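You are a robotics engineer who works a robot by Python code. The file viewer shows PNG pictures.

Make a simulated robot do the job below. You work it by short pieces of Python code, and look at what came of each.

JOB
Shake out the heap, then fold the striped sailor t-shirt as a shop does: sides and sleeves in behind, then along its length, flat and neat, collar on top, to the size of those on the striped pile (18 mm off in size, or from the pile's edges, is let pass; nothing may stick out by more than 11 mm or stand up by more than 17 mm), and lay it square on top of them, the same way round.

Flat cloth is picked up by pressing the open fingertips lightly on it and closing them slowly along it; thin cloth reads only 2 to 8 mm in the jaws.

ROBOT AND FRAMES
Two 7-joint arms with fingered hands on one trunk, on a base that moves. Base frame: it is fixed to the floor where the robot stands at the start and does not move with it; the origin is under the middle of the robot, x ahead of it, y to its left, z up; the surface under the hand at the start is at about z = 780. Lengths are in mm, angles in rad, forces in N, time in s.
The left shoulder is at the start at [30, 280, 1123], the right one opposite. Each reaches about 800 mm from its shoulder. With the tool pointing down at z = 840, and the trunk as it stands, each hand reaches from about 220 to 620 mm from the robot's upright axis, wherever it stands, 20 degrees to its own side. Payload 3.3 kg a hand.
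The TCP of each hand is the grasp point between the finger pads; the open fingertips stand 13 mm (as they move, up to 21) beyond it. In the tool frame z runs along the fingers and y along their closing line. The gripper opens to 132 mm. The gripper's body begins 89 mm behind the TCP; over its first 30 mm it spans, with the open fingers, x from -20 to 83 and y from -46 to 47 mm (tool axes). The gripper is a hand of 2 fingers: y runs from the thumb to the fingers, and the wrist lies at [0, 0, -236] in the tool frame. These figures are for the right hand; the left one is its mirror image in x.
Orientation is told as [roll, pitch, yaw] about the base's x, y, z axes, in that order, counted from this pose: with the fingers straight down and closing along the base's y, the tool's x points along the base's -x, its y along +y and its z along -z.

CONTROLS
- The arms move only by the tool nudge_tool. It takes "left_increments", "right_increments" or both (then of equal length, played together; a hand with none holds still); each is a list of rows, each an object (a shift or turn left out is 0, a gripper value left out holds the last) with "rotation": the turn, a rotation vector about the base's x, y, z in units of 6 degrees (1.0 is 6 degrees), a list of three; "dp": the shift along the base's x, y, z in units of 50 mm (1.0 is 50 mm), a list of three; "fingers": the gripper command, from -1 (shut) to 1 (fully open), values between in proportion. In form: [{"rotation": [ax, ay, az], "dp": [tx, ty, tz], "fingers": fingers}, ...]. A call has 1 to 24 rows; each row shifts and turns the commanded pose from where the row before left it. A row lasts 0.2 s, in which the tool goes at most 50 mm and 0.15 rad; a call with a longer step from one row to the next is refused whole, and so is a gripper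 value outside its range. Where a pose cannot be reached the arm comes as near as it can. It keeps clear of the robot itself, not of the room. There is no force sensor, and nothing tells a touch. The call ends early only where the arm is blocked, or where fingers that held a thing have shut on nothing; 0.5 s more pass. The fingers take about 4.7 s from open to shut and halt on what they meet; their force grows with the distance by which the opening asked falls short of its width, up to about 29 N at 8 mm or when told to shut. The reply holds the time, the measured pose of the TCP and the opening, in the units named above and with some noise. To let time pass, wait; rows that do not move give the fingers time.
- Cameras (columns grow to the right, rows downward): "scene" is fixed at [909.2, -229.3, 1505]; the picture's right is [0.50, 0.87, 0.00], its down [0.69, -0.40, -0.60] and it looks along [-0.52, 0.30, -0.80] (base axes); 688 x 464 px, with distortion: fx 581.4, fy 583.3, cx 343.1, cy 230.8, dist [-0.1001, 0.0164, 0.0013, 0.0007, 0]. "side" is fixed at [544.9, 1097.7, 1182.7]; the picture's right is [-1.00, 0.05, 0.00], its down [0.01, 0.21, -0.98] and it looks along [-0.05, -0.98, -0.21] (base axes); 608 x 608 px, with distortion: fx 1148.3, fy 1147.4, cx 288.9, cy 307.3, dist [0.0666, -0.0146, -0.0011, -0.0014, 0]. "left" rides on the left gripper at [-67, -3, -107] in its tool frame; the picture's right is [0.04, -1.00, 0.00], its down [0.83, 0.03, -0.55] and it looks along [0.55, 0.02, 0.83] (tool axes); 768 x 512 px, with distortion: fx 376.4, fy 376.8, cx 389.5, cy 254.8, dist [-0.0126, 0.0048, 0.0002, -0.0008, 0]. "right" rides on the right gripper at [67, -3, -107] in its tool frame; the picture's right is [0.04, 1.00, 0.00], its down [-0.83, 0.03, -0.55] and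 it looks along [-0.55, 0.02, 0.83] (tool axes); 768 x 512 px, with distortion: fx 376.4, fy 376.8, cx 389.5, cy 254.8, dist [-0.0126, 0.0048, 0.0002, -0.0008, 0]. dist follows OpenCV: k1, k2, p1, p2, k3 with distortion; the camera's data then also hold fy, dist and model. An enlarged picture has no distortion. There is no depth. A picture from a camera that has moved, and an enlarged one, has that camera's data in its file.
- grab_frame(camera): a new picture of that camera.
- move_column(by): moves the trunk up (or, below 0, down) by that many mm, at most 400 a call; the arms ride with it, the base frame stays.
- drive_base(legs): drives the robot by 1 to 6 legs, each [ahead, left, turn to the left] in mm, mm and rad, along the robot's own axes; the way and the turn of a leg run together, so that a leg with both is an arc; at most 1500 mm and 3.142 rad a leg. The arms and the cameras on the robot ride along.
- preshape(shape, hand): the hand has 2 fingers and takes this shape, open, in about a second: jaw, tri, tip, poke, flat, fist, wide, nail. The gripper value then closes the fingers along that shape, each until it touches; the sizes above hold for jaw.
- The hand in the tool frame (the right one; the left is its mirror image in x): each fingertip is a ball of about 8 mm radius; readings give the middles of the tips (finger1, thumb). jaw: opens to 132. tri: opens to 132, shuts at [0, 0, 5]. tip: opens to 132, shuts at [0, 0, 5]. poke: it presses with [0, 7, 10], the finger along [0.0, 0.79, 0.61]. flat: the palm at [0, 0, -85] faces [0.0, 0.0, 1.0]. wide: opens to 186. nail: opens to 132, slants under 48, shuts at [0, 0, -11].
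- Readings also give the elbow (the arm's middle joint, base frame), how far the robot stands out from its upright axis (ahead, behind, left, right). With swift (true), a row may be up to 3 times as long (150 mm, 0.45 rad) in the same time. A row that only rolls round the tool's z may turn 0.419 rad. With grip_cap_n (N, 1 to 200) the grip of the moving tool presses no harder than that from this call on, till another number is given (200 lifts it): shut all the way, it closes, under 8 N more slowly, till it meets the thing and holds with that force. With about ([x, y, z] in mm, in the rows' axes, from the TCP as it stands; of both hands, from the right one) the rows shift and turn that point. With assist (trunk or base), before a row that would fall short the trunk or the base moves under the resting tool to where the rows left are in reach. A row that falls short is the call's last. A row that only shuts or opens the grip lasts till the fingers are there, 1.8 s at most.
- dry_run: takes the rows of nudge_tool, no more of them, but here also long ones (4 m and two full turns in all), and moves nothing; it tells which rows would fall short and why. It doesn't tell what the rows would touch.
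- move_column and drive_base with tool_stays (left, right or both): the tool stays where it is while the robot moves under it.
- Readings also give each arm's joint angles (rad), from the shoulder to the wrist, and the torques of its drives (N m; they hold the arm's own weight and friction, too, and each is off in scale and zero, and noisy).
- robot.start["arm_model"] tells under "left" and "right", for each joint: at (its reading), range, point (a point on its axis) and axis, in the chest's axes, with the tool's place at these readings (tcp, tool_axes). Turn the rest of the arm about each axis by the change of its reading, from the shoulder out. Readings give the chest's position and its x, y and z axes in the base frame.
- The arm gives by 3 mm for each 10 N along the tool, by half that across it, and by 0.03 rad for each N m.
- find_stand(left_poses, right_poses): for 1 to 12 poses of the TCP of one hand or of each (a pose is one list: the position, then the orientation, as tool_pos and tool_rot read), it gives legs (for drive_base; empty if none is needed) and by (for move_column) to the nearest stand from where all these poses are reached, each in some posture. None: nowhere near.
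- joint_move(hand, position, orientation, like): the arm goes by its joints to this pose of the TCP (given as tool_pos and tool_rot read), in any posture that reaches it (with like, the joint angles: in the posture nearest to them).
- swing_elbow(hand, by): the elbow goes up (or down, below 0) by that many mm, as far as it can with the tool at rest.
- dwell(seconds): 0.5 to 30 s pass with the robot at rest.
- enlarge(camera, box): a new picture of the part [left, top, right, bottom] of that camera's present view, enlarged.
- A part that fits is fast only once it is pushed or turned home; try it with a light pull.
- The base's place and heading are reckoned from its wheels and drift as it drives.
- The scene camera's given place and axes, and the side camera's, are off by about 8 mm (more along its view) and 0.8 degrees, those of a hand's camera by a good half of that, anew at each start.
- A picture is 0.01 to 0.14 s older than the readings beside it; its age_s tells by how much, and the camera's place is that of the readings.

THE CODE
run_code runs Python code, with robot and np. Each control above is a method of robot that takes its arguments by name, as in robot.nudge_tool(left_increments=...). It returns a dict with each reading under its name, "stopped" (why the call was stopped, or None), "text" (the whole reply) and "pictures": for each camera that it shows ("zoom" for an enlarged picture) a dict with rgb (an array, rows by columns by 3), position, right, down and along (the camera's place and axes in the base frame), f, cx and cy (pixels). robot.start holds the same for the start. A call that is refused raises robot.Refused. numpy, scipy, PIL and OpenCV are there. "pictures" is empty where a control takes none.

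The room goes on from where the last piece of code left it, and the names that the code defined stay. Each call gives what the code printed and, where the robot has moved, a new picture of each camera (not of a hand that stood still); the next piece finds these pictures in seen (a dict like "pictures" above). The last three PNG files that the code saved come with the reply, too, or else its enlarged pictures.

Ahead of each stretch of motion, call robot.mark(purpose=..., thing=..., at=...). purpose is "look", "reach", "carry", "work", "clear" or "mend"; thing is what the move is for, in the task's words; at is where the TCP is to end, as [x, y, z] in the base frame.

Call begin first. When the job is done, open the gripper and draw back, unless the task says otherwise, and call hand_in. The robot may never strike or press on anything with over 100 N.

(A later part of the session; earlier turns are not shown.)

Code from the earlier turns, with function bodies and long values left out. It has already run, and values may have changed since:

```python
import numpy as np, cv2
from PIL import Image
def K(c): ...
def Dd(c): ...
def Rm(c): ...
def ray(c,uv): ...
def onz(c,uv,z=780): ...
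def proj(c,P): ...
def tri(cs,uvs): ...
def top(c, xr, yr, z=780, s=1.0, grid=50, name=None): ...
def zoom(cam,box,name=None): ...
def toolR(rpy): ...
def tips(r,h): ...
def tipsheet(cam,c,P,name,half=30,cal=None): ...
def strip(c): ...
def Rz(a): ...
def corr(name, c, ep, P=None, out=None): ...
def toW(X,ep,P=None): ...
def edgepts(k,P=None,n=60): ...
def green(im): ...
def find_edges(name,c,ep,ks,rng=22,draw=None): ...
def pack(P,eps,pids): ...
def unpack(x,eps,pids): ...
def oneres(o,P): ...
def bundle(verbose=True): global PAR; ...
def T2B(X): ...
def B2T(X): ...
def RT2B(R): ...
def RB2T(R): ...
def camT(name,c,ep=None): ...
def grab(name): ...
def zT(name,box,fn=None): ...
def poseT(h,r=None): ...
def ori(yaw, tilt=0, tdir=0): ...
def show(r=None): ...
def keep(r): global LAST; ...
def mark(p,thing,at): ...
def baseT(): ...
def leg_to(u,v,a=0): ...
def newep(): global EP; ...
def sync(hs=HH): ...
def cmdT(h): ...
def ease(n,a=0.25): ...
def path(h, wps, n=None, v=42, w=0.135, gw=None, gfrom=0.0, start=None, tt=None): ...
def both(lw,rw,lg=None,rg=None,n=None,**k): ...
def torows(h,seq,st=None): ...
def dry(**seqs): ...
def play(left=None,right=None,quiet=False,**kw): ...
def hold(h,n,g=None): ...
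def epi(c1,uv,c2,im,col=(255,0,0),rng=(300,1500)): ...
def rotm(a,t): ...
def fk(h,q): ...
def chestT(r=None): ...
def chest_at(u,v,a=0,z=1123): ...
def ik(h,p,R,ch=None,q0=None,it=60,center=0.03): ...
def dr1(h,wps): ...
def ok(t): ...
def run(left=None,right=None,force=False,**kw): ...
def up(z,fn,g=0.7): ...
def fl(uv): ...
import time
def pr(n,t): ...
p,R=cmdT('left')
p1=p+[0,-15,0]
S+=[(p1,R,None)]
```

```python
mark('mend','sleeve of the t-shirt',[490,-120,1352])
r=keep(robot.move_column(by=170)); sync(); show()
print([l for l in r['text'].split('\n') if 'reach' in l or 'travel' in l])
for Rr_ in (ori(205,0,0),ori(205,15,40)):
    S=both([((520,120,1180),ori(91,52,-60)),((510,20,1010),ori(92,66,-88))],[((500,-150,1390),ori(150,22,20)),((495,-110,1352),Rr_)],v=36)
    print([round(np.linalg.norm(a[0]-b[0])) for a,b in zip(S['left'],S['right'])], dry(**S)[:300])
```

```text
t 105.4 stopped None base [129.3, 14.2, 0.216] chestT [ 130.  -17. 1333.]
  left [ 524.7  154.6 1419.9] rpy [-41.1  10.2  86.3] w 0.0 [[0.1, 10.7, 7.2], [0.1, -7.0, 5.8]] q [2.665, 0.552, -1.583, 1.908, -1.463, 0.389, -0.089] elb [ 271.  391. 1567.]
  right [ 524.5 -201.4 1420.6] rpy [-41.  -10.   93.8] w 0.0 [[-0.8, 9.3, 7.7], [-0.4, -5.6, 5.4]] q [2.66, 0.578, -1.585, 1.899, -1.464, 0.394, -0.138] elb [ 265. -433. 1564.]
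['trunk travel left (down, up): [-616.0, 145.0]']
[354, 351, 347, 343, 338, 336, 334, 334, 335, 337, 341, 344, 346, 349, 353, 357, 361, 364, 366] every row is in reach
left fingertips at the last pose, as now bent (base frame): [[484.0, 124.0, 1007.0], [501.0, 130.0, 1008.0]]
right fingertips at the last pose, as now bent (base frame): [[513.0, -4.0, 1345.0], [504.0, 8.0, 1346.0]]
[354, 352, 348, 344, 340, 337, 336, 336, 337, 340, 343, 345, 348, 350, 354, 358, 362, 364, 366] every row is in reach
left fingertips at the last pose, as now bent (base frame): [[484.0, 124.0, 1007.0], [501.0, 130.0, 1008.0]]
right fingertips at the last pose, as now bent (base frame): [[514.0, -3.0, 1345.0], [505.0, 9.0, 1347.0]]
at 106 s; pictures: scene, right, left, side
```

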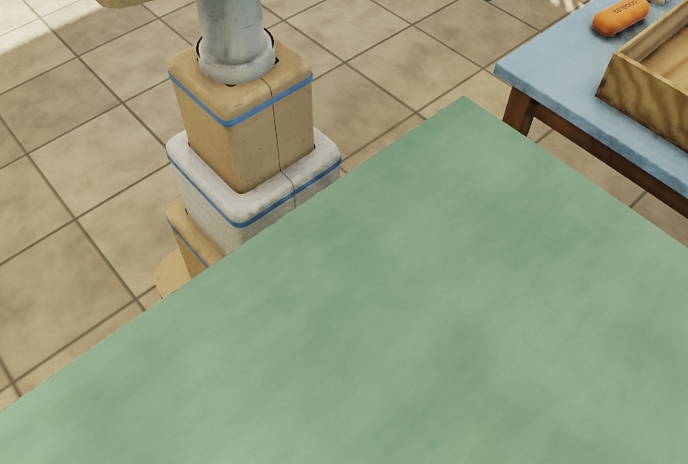

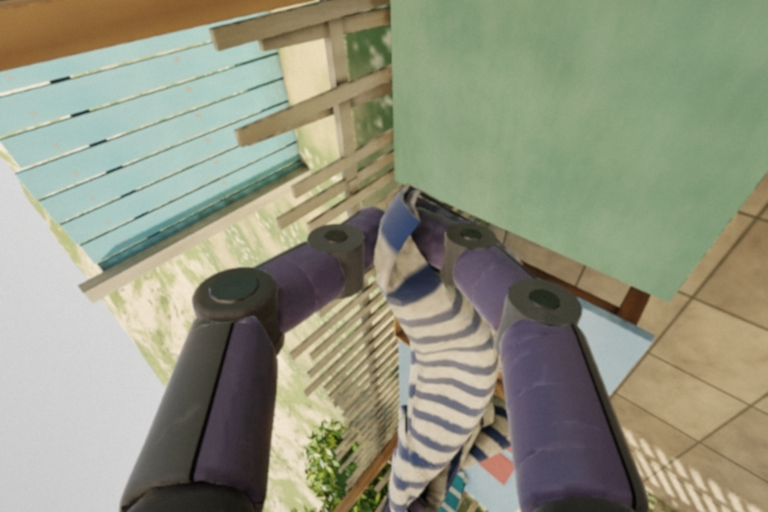

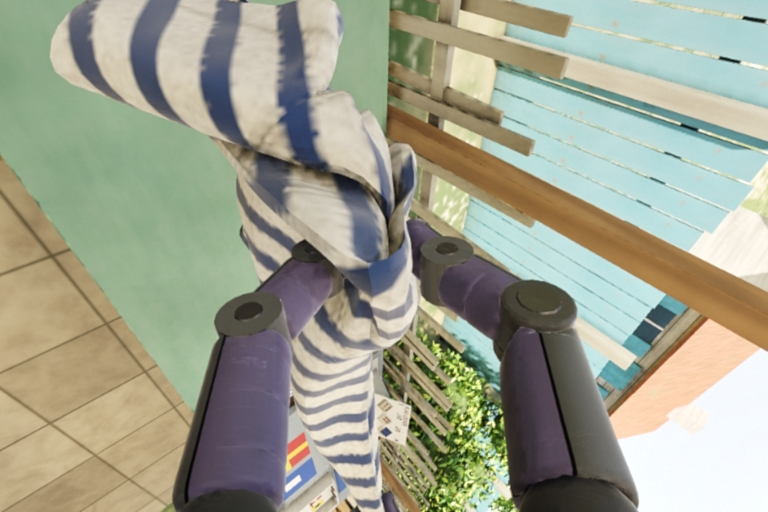

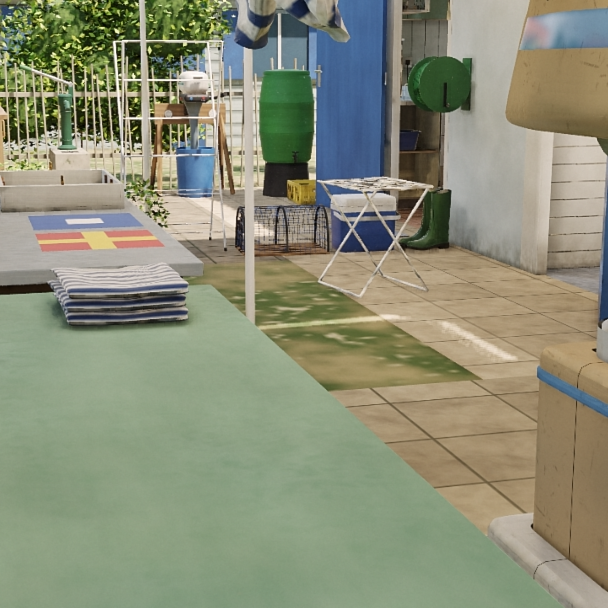

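```python
S=both([((520,120,1180),ori(91,52,-60)),((510,20,1010),ori(92,66,-88))],[((500,-150,1390),ori(150,22,20)),((495,-110,1352),ori(205,0,0))],v=36)
r=run(**S,grip_cap_n=200,quiet=True)
if r:
    S=hold('left',4,52)+path('left',[((505,100,990),None)],v=22)
    r=run(left=S)
    r=keep(robot.dwell(seconds=6))
    b=grab('left'); Image.fromarray(b['rgb']).save('a1.png')
```

```text
t 117.9 stopped None base [129.3, 14.2, 0.216] chestT [ 131.  -15. 1333.]
  left [504.6 101.2 989.8] rpy [ 0.1 66.  92.2] w 54.0 [[-0.4, 34.5, 4.8], [0.2, -35.1, 3.8]] q [1.25, 0.862, -1.979, 1.627, -0.068, 0.565, -0.644] elb [ 345.  466. 1257.]
  right [ 494.5 -109.2 1352.5] rpy [-1.000e-01  0.000e+00 -1.552e+02] w 0.0 [[-0.8, 9.3, 7.7], [0.1, -5.5, 5.8]] q [2.77, -0.176, -2.426, 1.26, -0.922, 1.422, -2.203] elb [ 269. -228. 1590.]
  err left [-0.4  1.2 -0.2]
at 124 s; pictures: scene, right, left, side, a1.png
```

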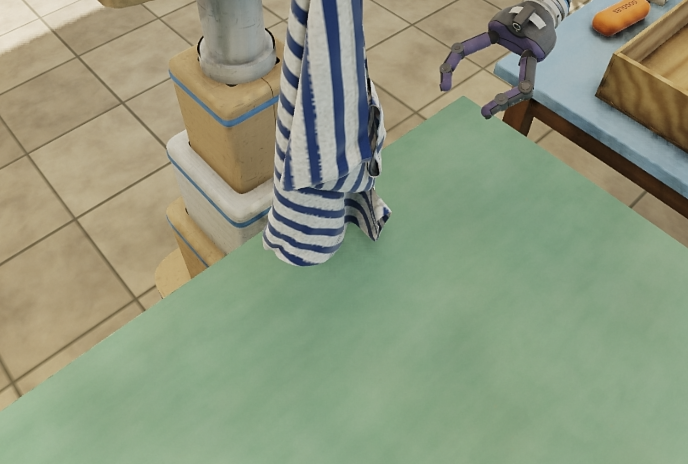

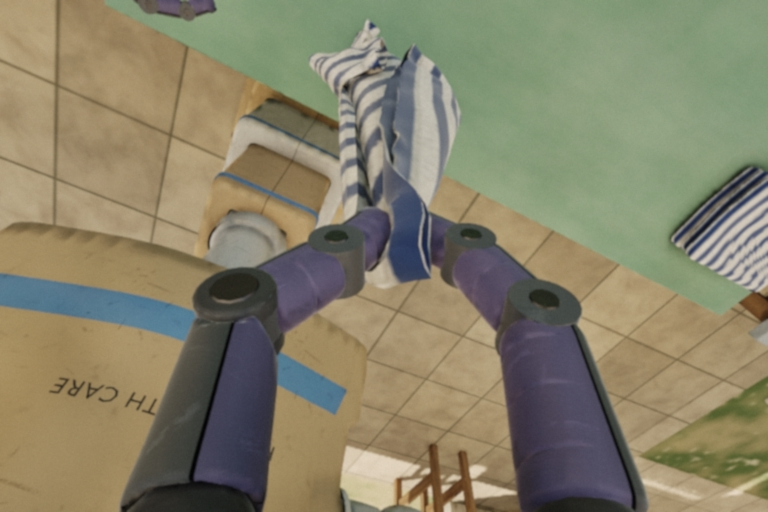

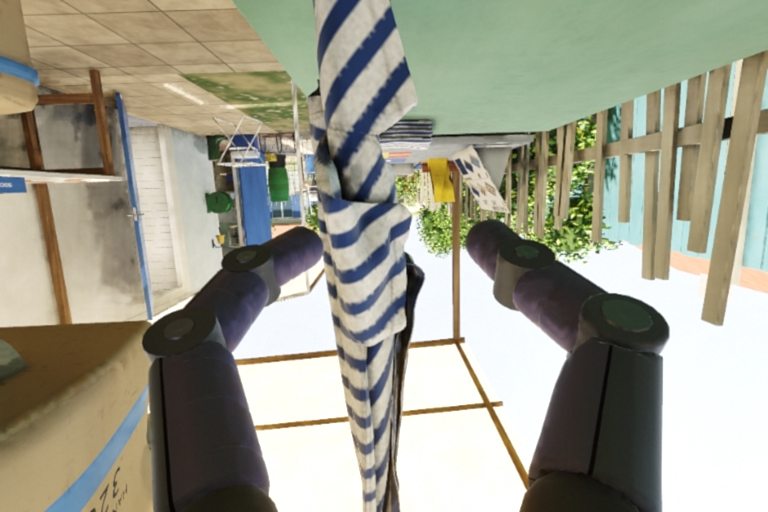

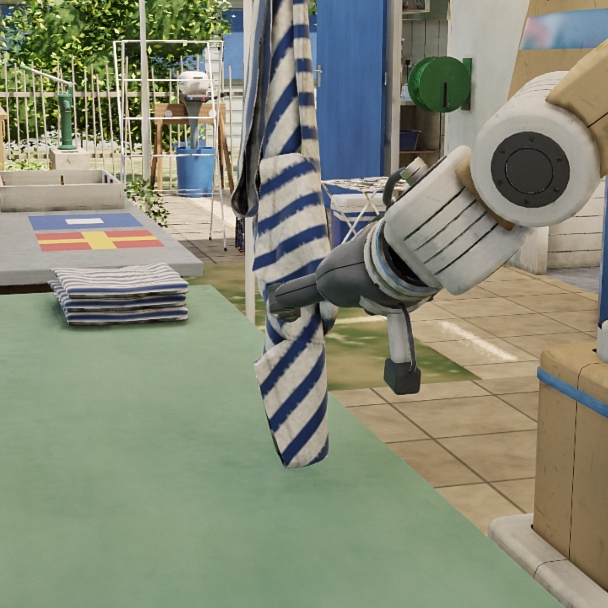

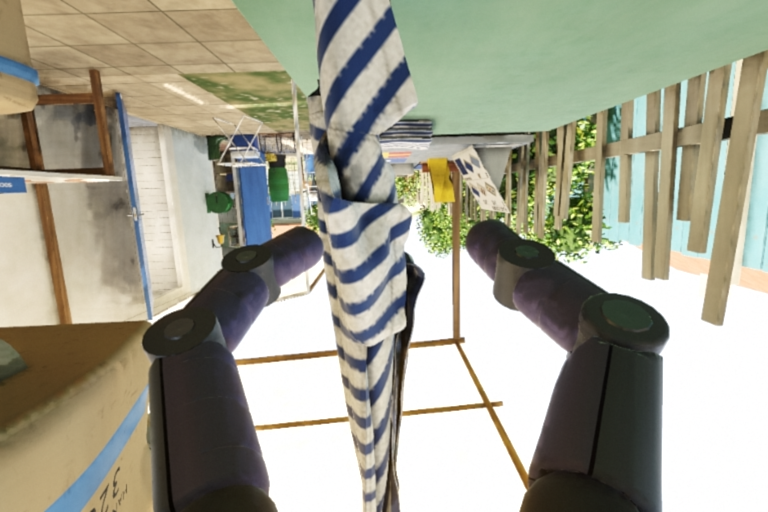

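```python
PILE_R=zT('right',(640,150,768,320),'a3.png')
a=zT('scene',(290,70,440,250)); b=zT('left',(280,130,470,370),'a2.png'); c=zT('side',(200,130,380,340)); d=zT('right',(280,0,480,133))
Image.fromarray(np.vstack([np.pad(a['rgb'],((0,0),(0,80),(0,0))),d['rgb']])).save('a1.png')
```

```text
at 124 s; pictures: a3.png, a2.png, a1.png
```

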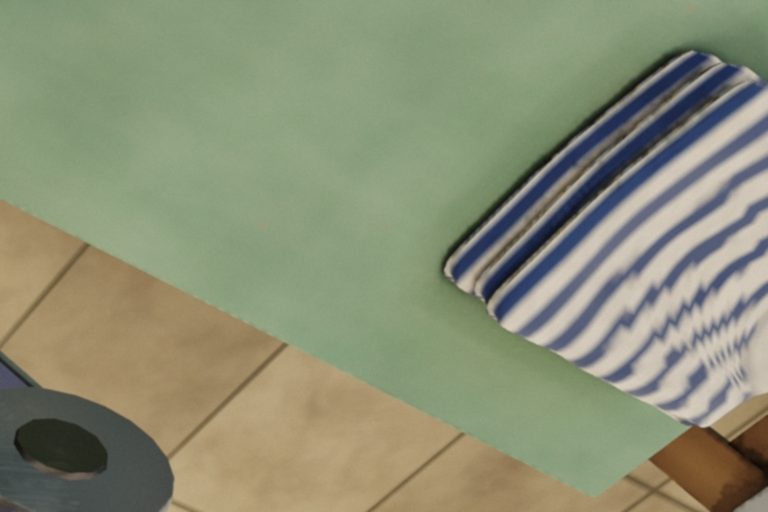

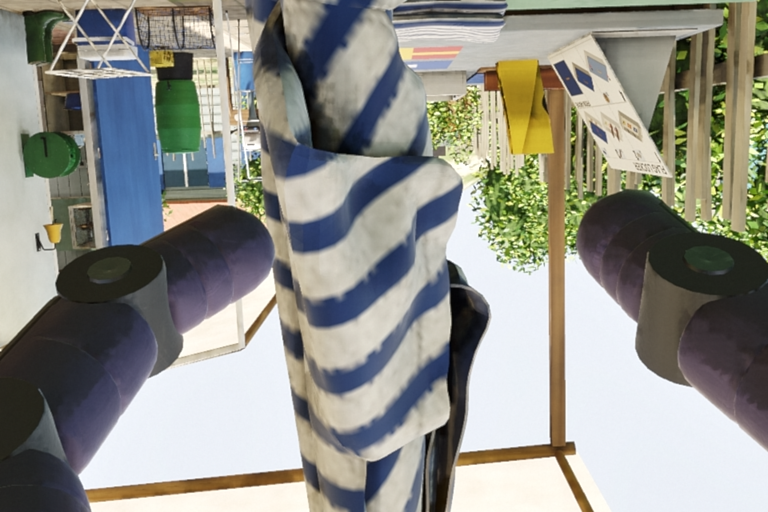

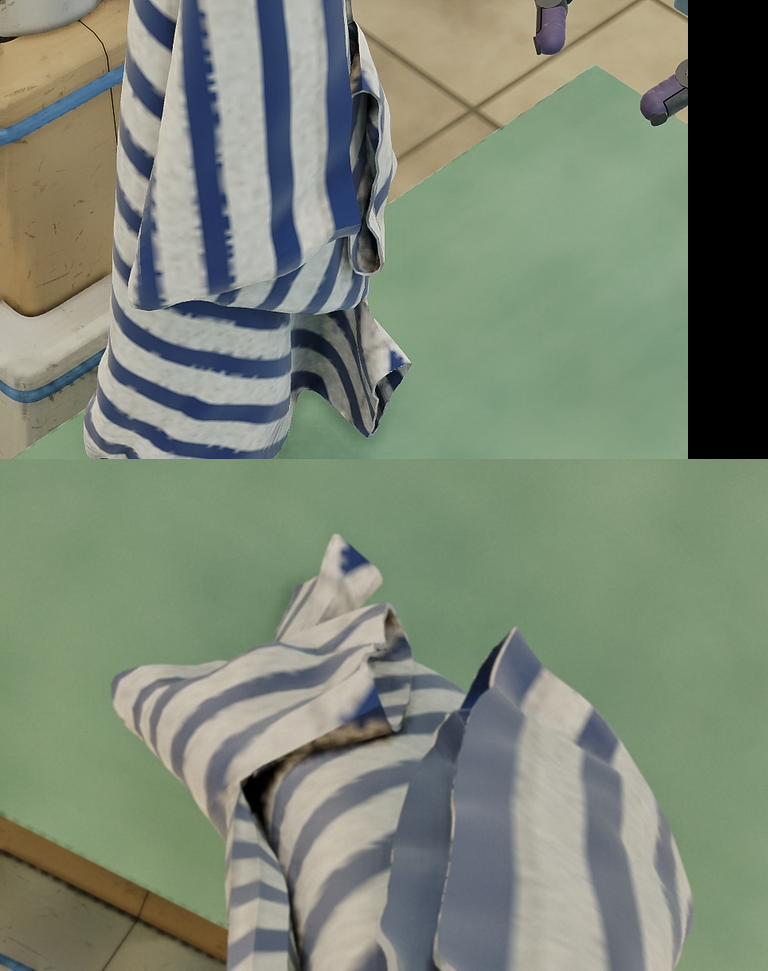

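```python
pr('corner',tri([b,d],[(298,146),(112,228)]))
pr('tip',tri([b,d],[(455,165),(390,148)]))
pr('armpit',tri([b,d],[(368,462),(243,322)]))
pr('under',tri([b,d],[(449,420),(392,277)]))
pr('T3 crest',tri([b,d],[(292,238),(137,255)]))
Image.fromarray(c['rgb']).save('a1.png')
e=zT('right',(295,35,375,100),'a2.png')
```

```text
corner [466.7 -20.  972.9] [2. 2.]
tip [521.8 -85.1 982.8] [0.7 0.7]
armpit [ 482.5  -69.1 1097.2] [0.2 0.2]
under [ 511.2  -95.8 1091.7] [5.2 5.2]
T3 crest [ 465.   -31.9 1002.1] [1.6 1.6]
at 124 s; pictures: a1.png, a2.png
```

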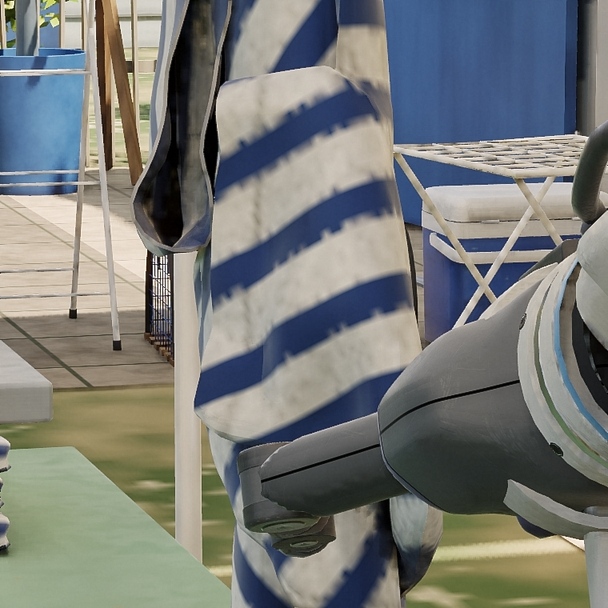

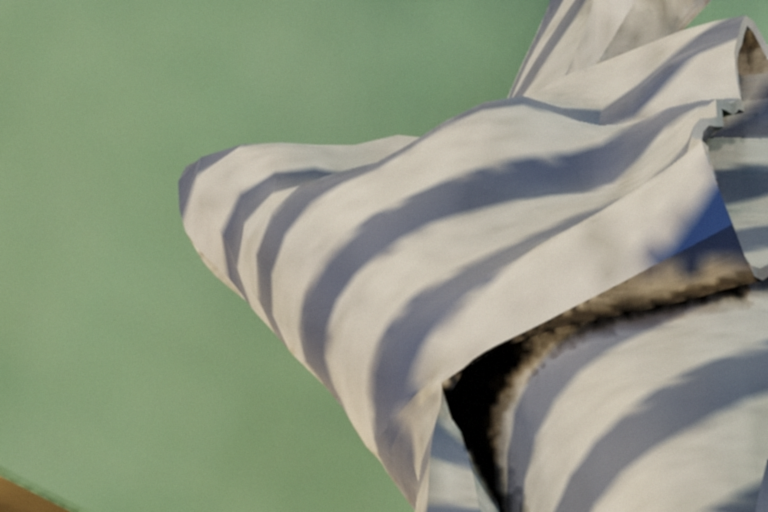

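```python
R=ori(105,66,-75)
mid=np.array([472,-39,986.]); tcp=mid-6*R[:,2]
mark('mend','shoulder of the t-shirt',tcp)
S=path('left',[(tcp-R[:,2]*[55,55,10],R),(tcp,R)],v=22,gw=46); S+=[(S[-1][0],R,None)]
r=run(left=S,quiet=True)
if r:
    g=zT('left',(250,100,550,300),'a1.png'); e=zT('right',(260,0,440,120),'a2.png'); show()
```

```text
t 126.1 stopped None base [129.3, 14.2, 0.216] chestT [ 131.  -16. 1333.]
  left [469.9 -32.9 988.8] rpy [  0.3  65.9 105.2] w 45.9 [[-0.3, 30.5, 4.5], [-0.3, -30.5, 4.3]] q [1.075, 0.635, -1.908, 1.906, 0.087, -0.14, -0.576] elb [ 365.  413. 1206.]
  right [ 494.6 -109.6 1352.4] rpy [   0.     0.  -155.2] w 0.0 [[-0.8, 9.3, 7.7], [0.1, -5.5, 5.8]] q [2.768, -0.178, -2.426, 1.257, -0.922, 1.422, -2.203] elb [ 269. -227. 1590.]
at 126 s; pictures: scene, left, side, a1.png, a2.png
```

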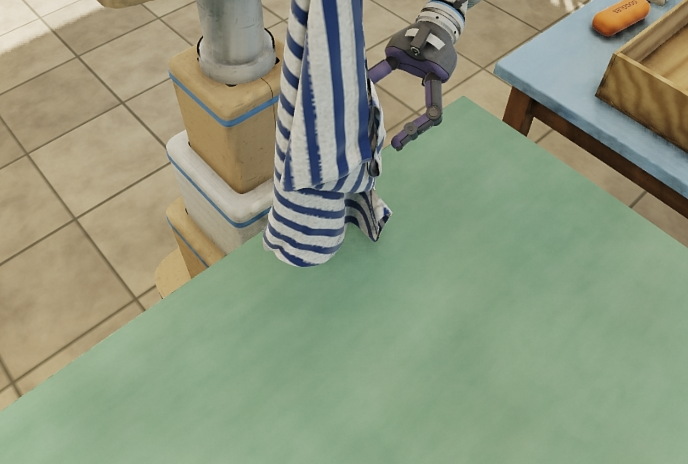

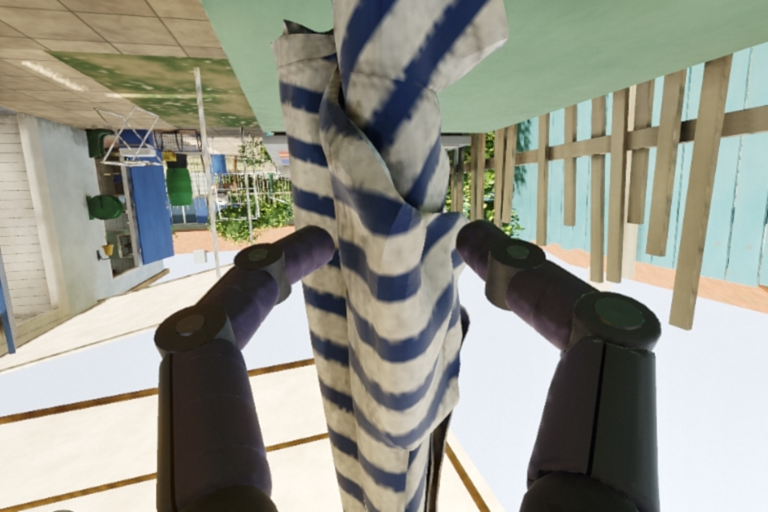

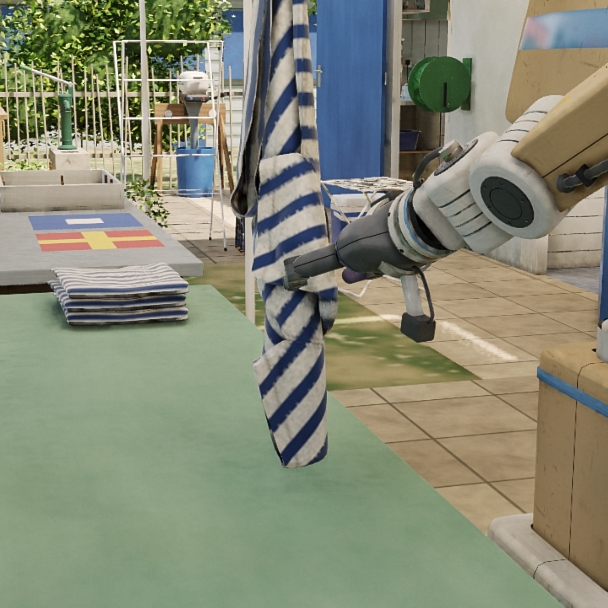

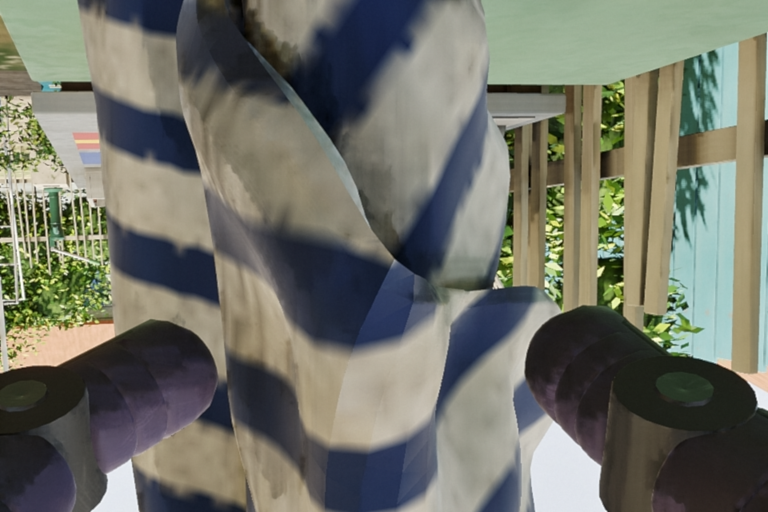

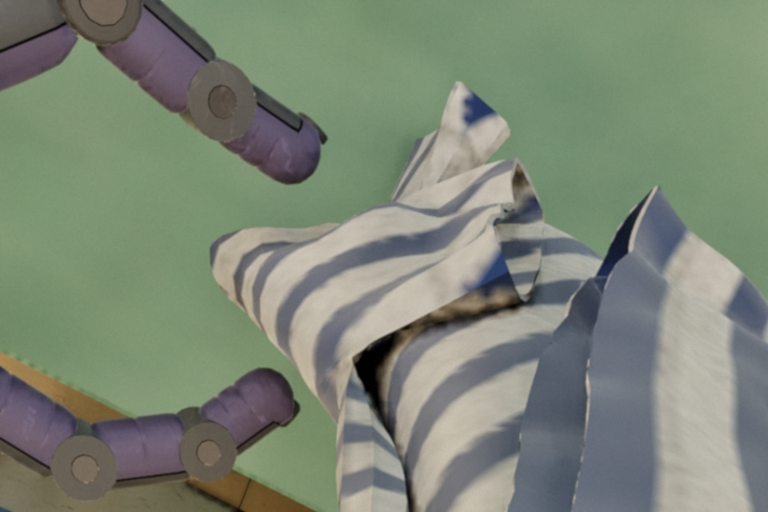

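```python
p,R=cmdT('left')
r=play(left=hold('left',1,0),quiet=True)
S=both([((485,70,1050),ori(100,58,-72))],[((497,-135,1345),ori(175,0,0))],v=22,w=0.1)
print([round(np.linalg.norm(a[0]-b[0])) for a,b in zip(S['left'],S['right'])])
r=run(**S)
```

```text
[369, 364, 360, 358, 357, 358, 359]
t 130.8 stopped None base [129.3, 14.2, 0.216] chestT [ 131.  -15. 1334.]
  left [ 484.5   70.6 1050.8] rpy [-12.6  57.2  93. ] w 0.0 [[-0.2, 6.9, 7.3], [0.4, -8.7, 6.3]] q [1.384, 0.976, -1.916, 2.168, -0.188, -0.103, -0.511] elb [ 330.  488. 1290.]
  right [ 496.9 -134.7 1345.8] rpy [ 3.00e-01 -1.00e-01  1.75e+02] w 0.0 [[-0.8, 9.3, 7.7], [0.1, -5.5, 5.8]] q [2.717, -0.138, -2.375, 1.244, -1.215, 1.356, -1.944] elb [ 282. -239. 1586.]
  err left [-0.5  0.6  0.8]
  err right [-0.1  0.3  0.8]
at 131 s; pictures: scene, right, left, side
```

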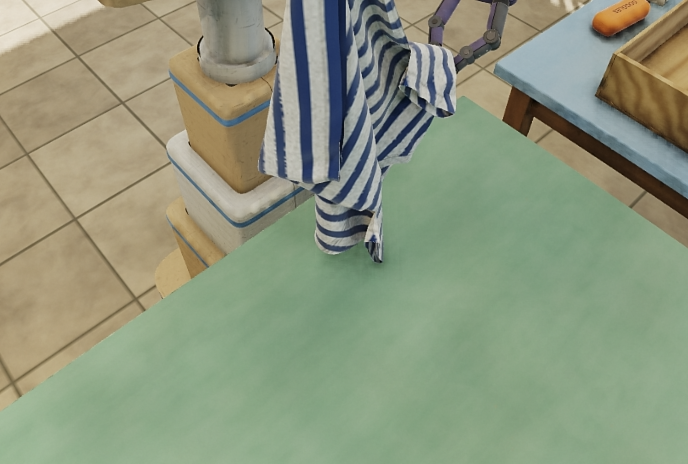

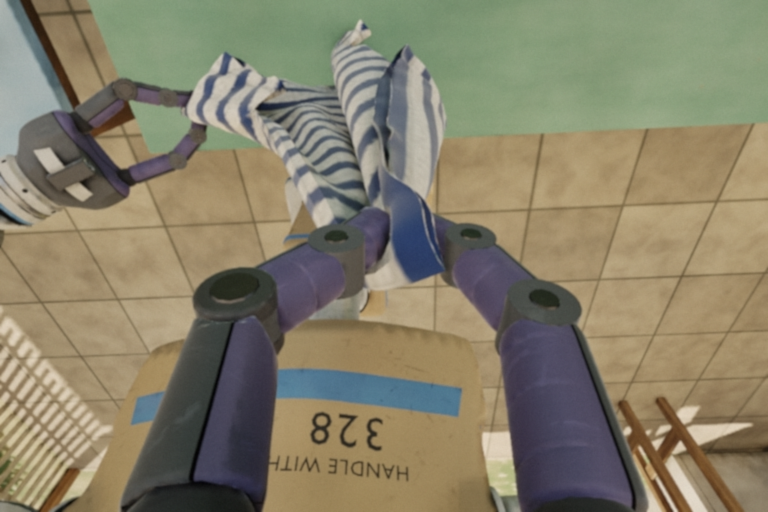

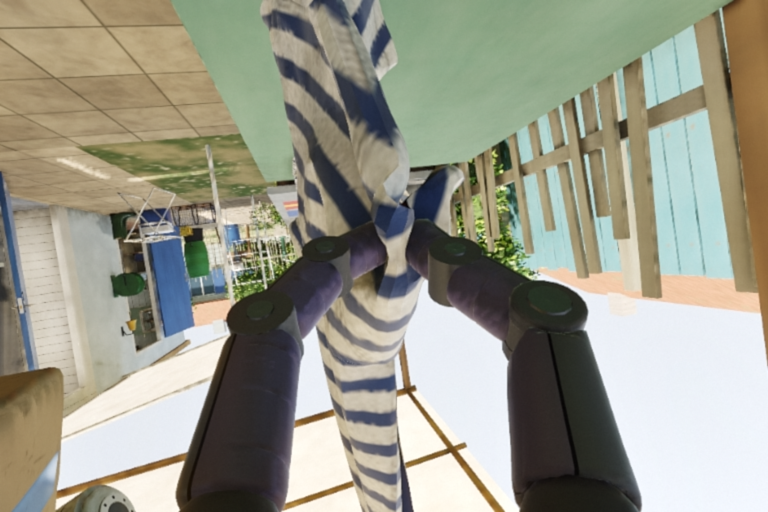

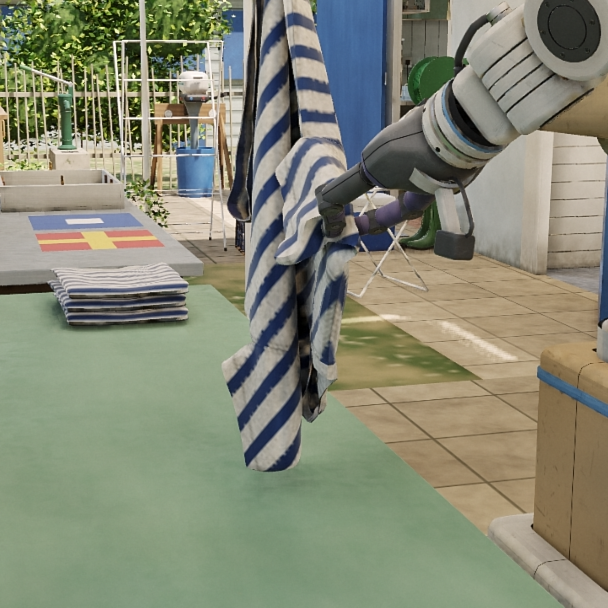

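```python
S=both([((505,145,1160),ori(95,35,-60)),((520,172,1260),ori(90,15,-20))],[((510,-180,1305),ori(130,8,20)),((520,-200,1260),ori(90,15,20))],v=28)
print([round(np.linalg.norm(a[0]-b[0])) for a,b in zip(S['left'],S['right'])])
mark('work','shake out the t-shirt',[520,172,1260])
r=run(**S)
```

```text
[359, 357, 356, 355, 355, 355, 356, 357, 358, 361, 365, 368, 371, 372]
t 134.8 stopped None base [129.3, 14.2, 0.216] chestT [ 131.  -17. 1334.]
  left [ 519.6  172.7 1260.2] rpy [-14.2   4.9  89.5] w 0.0 [[-0.2, 6.9, 7.3], [0.7, -10.1, 6.1]] q [2.492, 0.483, -1.939, 1.915, -1.243, 0.55, -0.119] elb [ 322.  374. 1544.]
  right [ 519.5 -199.7 1260. ] rpy [-13.9  -5.   90.8] w 0.0 [[-0.8, 9.3, 7.7], [0.1, -5.5, 5.8]] q [2.48, 0.45, -1.934, 1.885, -1.23, 0.557, -0.126] elb [ 321. -401. 1544.]
  err left [-0.4  0.7  0.2]
  err right [-0.5  0.3  0. ]
at 135 s; pictures: scene, right, left, side
```

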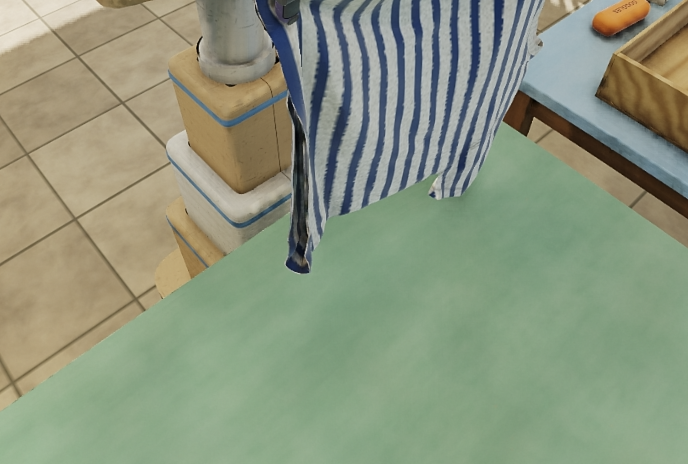

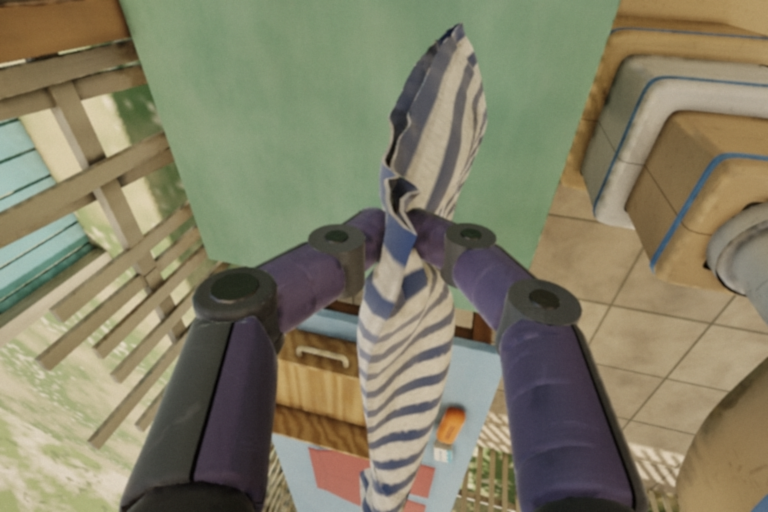

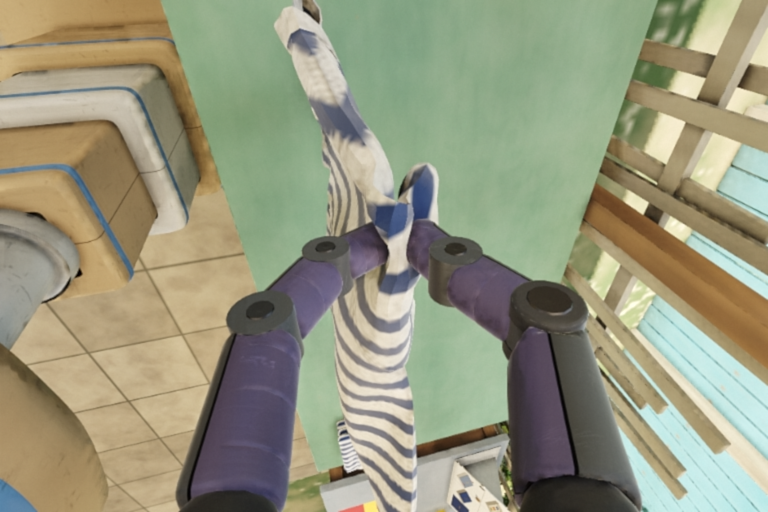

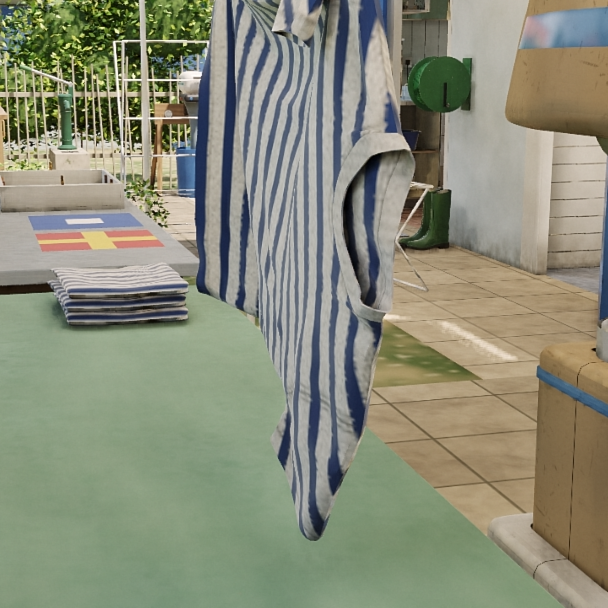

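```python
time.sleep(2)
a=zT('scene',(230,0,600,290),'a1.png'); c=zT('side',(100,0,600,560),'a2.png'); e=grab('right'); g=grab('left')
Image.fromarray(np.vstack([e['rgb'][:,200:600],g['rgb'][:,200:600]])).save('a3.png')
```

```text
at 139 s; pictures: a1.png, a2.png, a3.png
```

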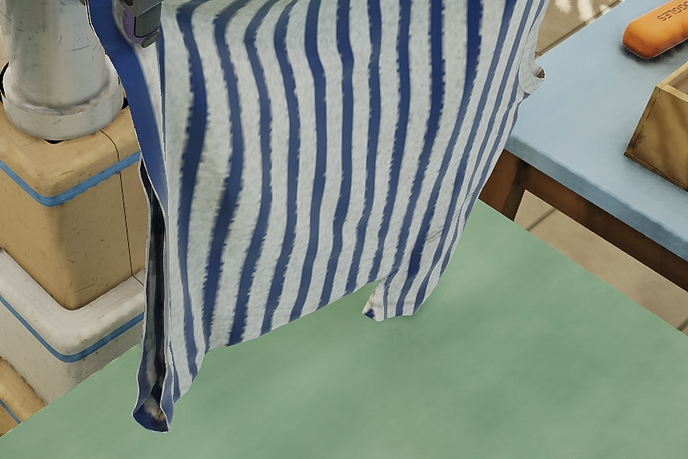

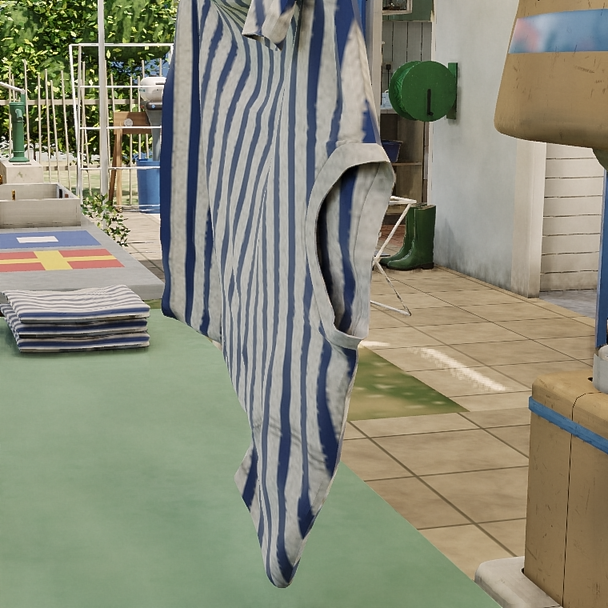

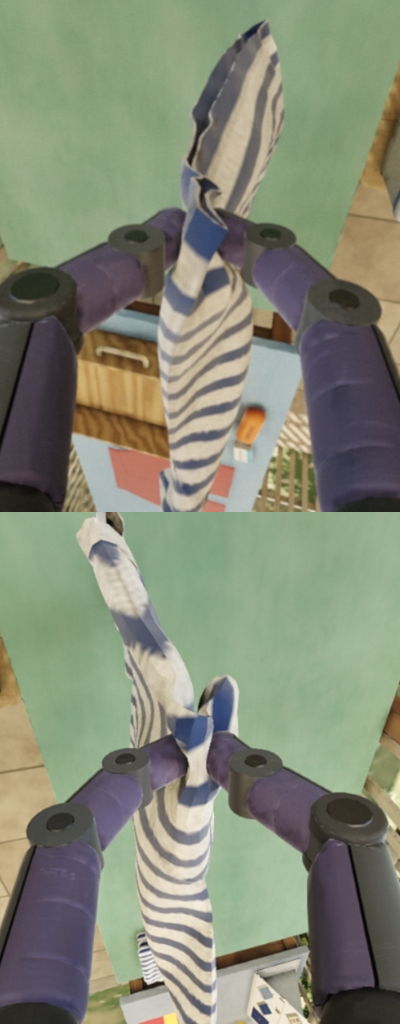

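```python
pl,Rl=cmdT('left');pr_,Rr=cmdT('right')
pl=pl+[0,4,0];pr_=pr_+[0,-4,0]
offs=[(0,0,0),(25,0,55),(25,0,55),(-25,0,0),(-25,0,0),(25,0,55),(25,0,55),(-25,0,0),(-25,0,0),(-40,0,0)]
r=run(left=[(pl+o,Rl,None) for o in offs],right=[(pr_+o,Rr,None) for o in offs],swift=True,quiet=True)
mark('carry','striped t-shirt, to lay it flat',[320,170,1260])
r=keep(robot.drive_base(legs=[leg_to(-30,-30)])); newep(); sync(); show()
```

```text
t 147.4 stopped None base [-22.9, -40.0, 0.225] chestT [ -26.  -30. 1334.]
  left [ 324.1  165.1 1258.3] rpy [-13.9   4.9  89.8] w 0.0 [[-0.2, 6.9, 7.3], [0.7, -10.1, 6.1]] q [2.567, 0.545, -1.925, 2.091, -1.203, 0.572, 0.014] elb [ 140.  377. 1550.]
  right [ 324.8 -216.1 1258.9] rpy [-13.6  -5.   91. ] w 0.0 [[-0.8, 9.3, 7.7], [0.1, -5.5, 5.8]] q [2.564, 0.508, -1.929, 2.065, -1.178, 0.581, 0.012] elb [ 141. -430. 1553.]
at 147 s; pictures: scene, right, left, side
```

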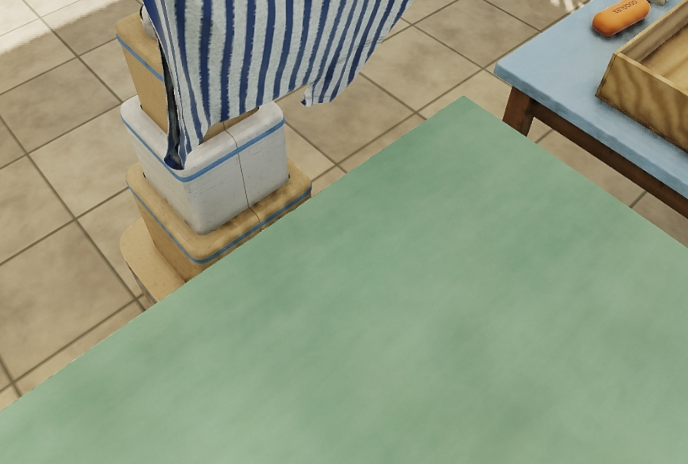

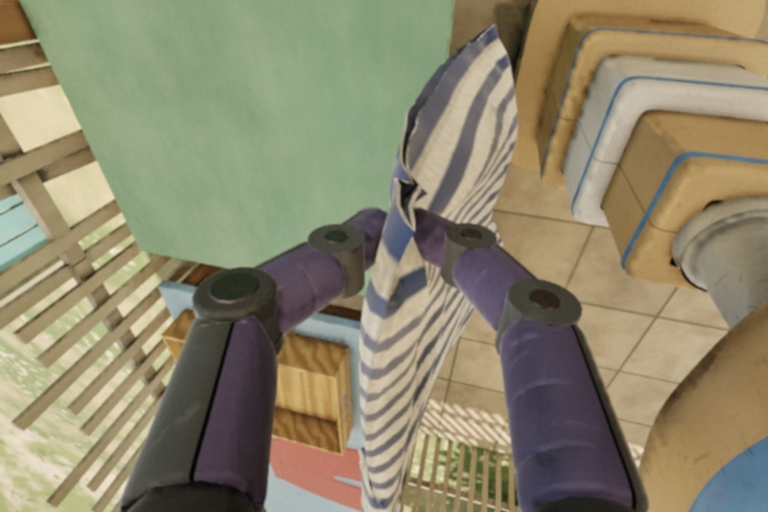

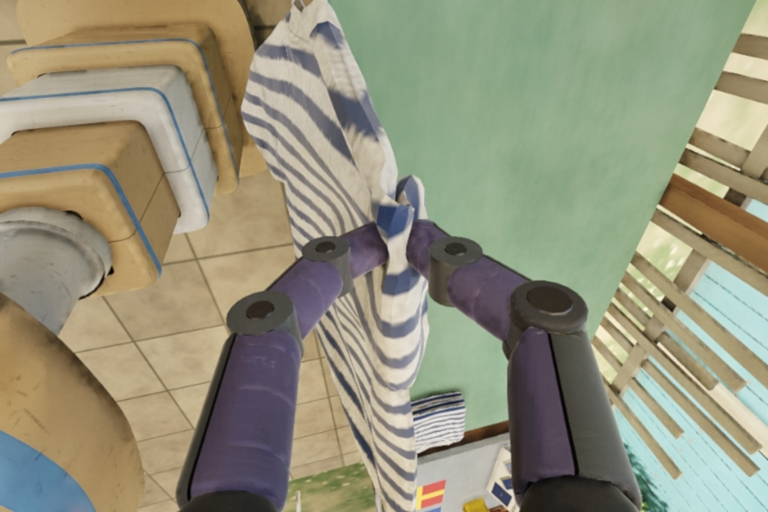

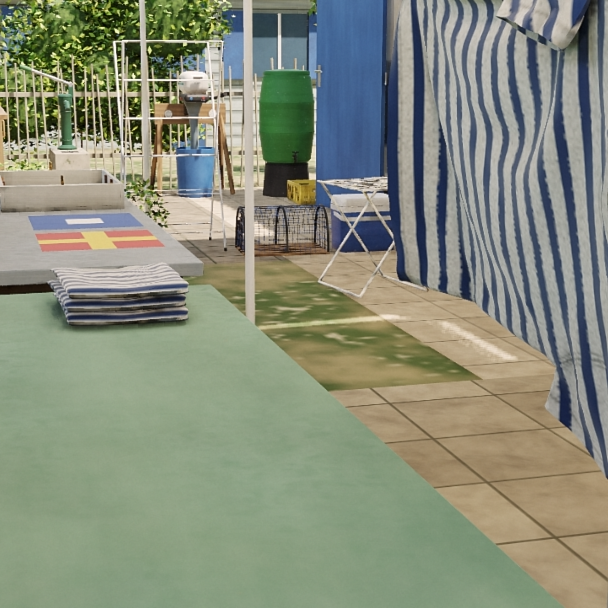

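```python
S=both([((300,168,1205),ori(90,12,-15))],[((300,-212,1205),ori(90,12,15))],v=20)
r=run(**S,quiet=True)
r=keep(robot.move_column(by=-215)); sync(); show()
print([l for l in r['text'].split('\n') if 'reach' in l or 'travel' in l])
```

```text
t 156.0 stopped None base [-22.4, -39.9, 0.225] chestT [ -19.  -31. 1120.]
  left [296.6 167.7 991.5] rpy [-11.9   3.1  89.5] w 0.0 [[-0.2, 6.9, 7.3], [0.7, -10.1, 6.1]] q [2.279, 0.597, -1.559, 2.299, -1.459, 0.442, 0.176] elb [ 202.  389. 1277.]
  right [ 296.4 -211.7  992.2] rpy [-11.7  -3.3  90.4] w 0.0 [[-0.8, 9.3, 7.7], [0.1, -5.5, 5.8]] q [2.264, 0.532, -1.541, 2.264, -1.456, 0.436, 0.206] elb [ 208. -435. 1280.]
['trunk travel left (down, up): [-401.0, 360.0]']
at 156 s; pictures: scene, right, left, side
```

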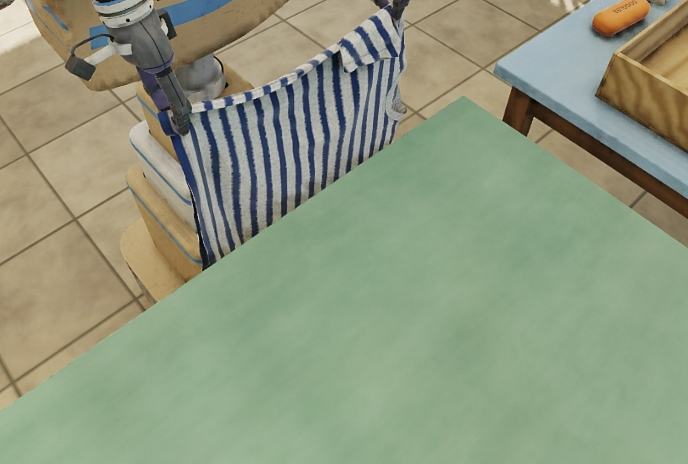

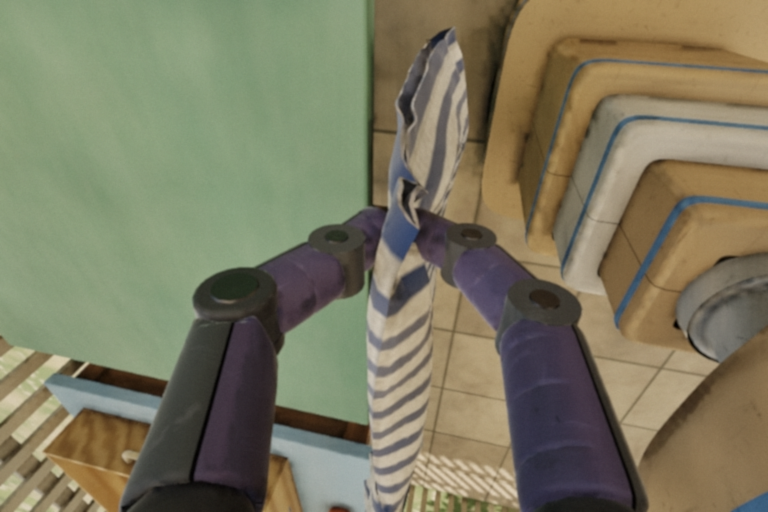

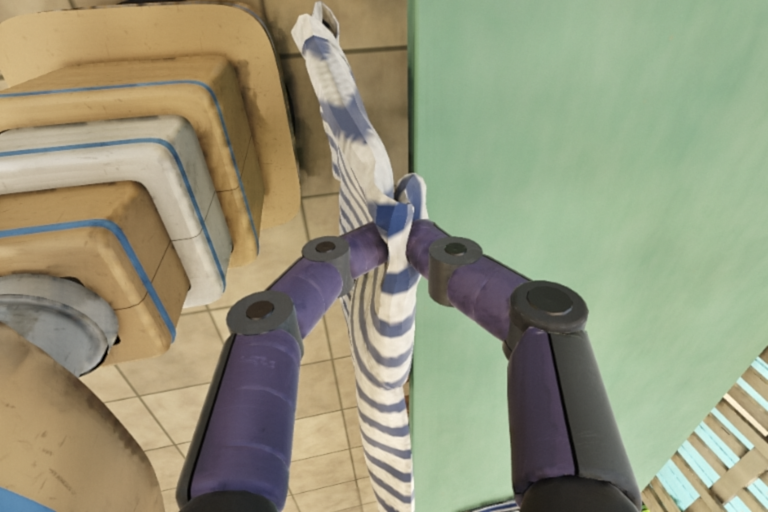

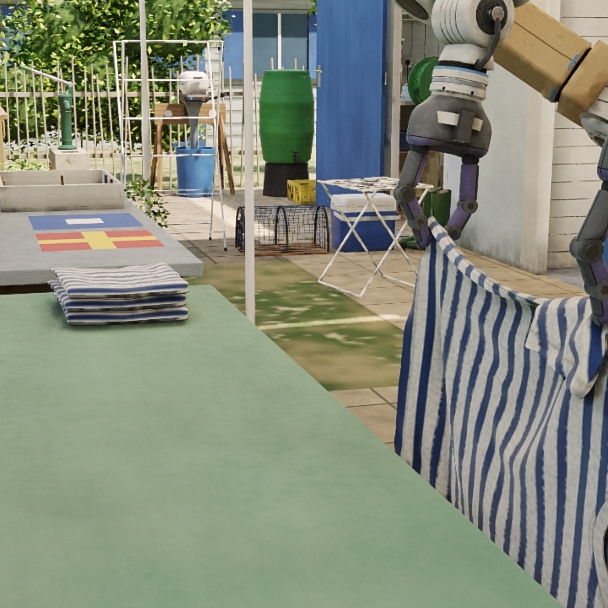

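```python
S=both([((400,170,925),ori(90,16,-8)),((520,172,895),ori(90,22,0))],[((400,-212,925),ori(90,16,8)),((520,-212,895),ori(90,22,0))],v=26)
mark('carry','striped t-shirt, to lay it flat',[735,170,895])
r=run(**S)
a=zT('scene',(130,30,560,310),'a1.png')
```

```text
t 159.6 stopped None base [-22.4, -39.9, 0.225] chestT [ -17.  -31. 1118.]
  left [519.6 171.6 895. ] rpy [-21.9   0.1  89.9] w 0.0 [[-0.5, 7.0, 6.6], [0.7, -10.1, 6.1]] q [2.061, 0.307, -2.1, 1.456, -1.065, 0.106, -0.405] elb [ 263.  314. 1227.]
  right [ 520.5 -212.7  894.4] rpy [-22.1   0.4  89.7] w 0.0 [[-0.8, 9.3, 7.7], [0.1, -5.5, 5.8]] q [2.056, 0.229, -2.105, 1.414, -1.065, 0.117, -0.367] elb [ 265. -354. 1227.]
  err left [-0.4 -0.4  0. ]
  err right [ 0.5 -0.7 -0.6]
at 160 s; pictures: scene, right, left, side, a1.png
```

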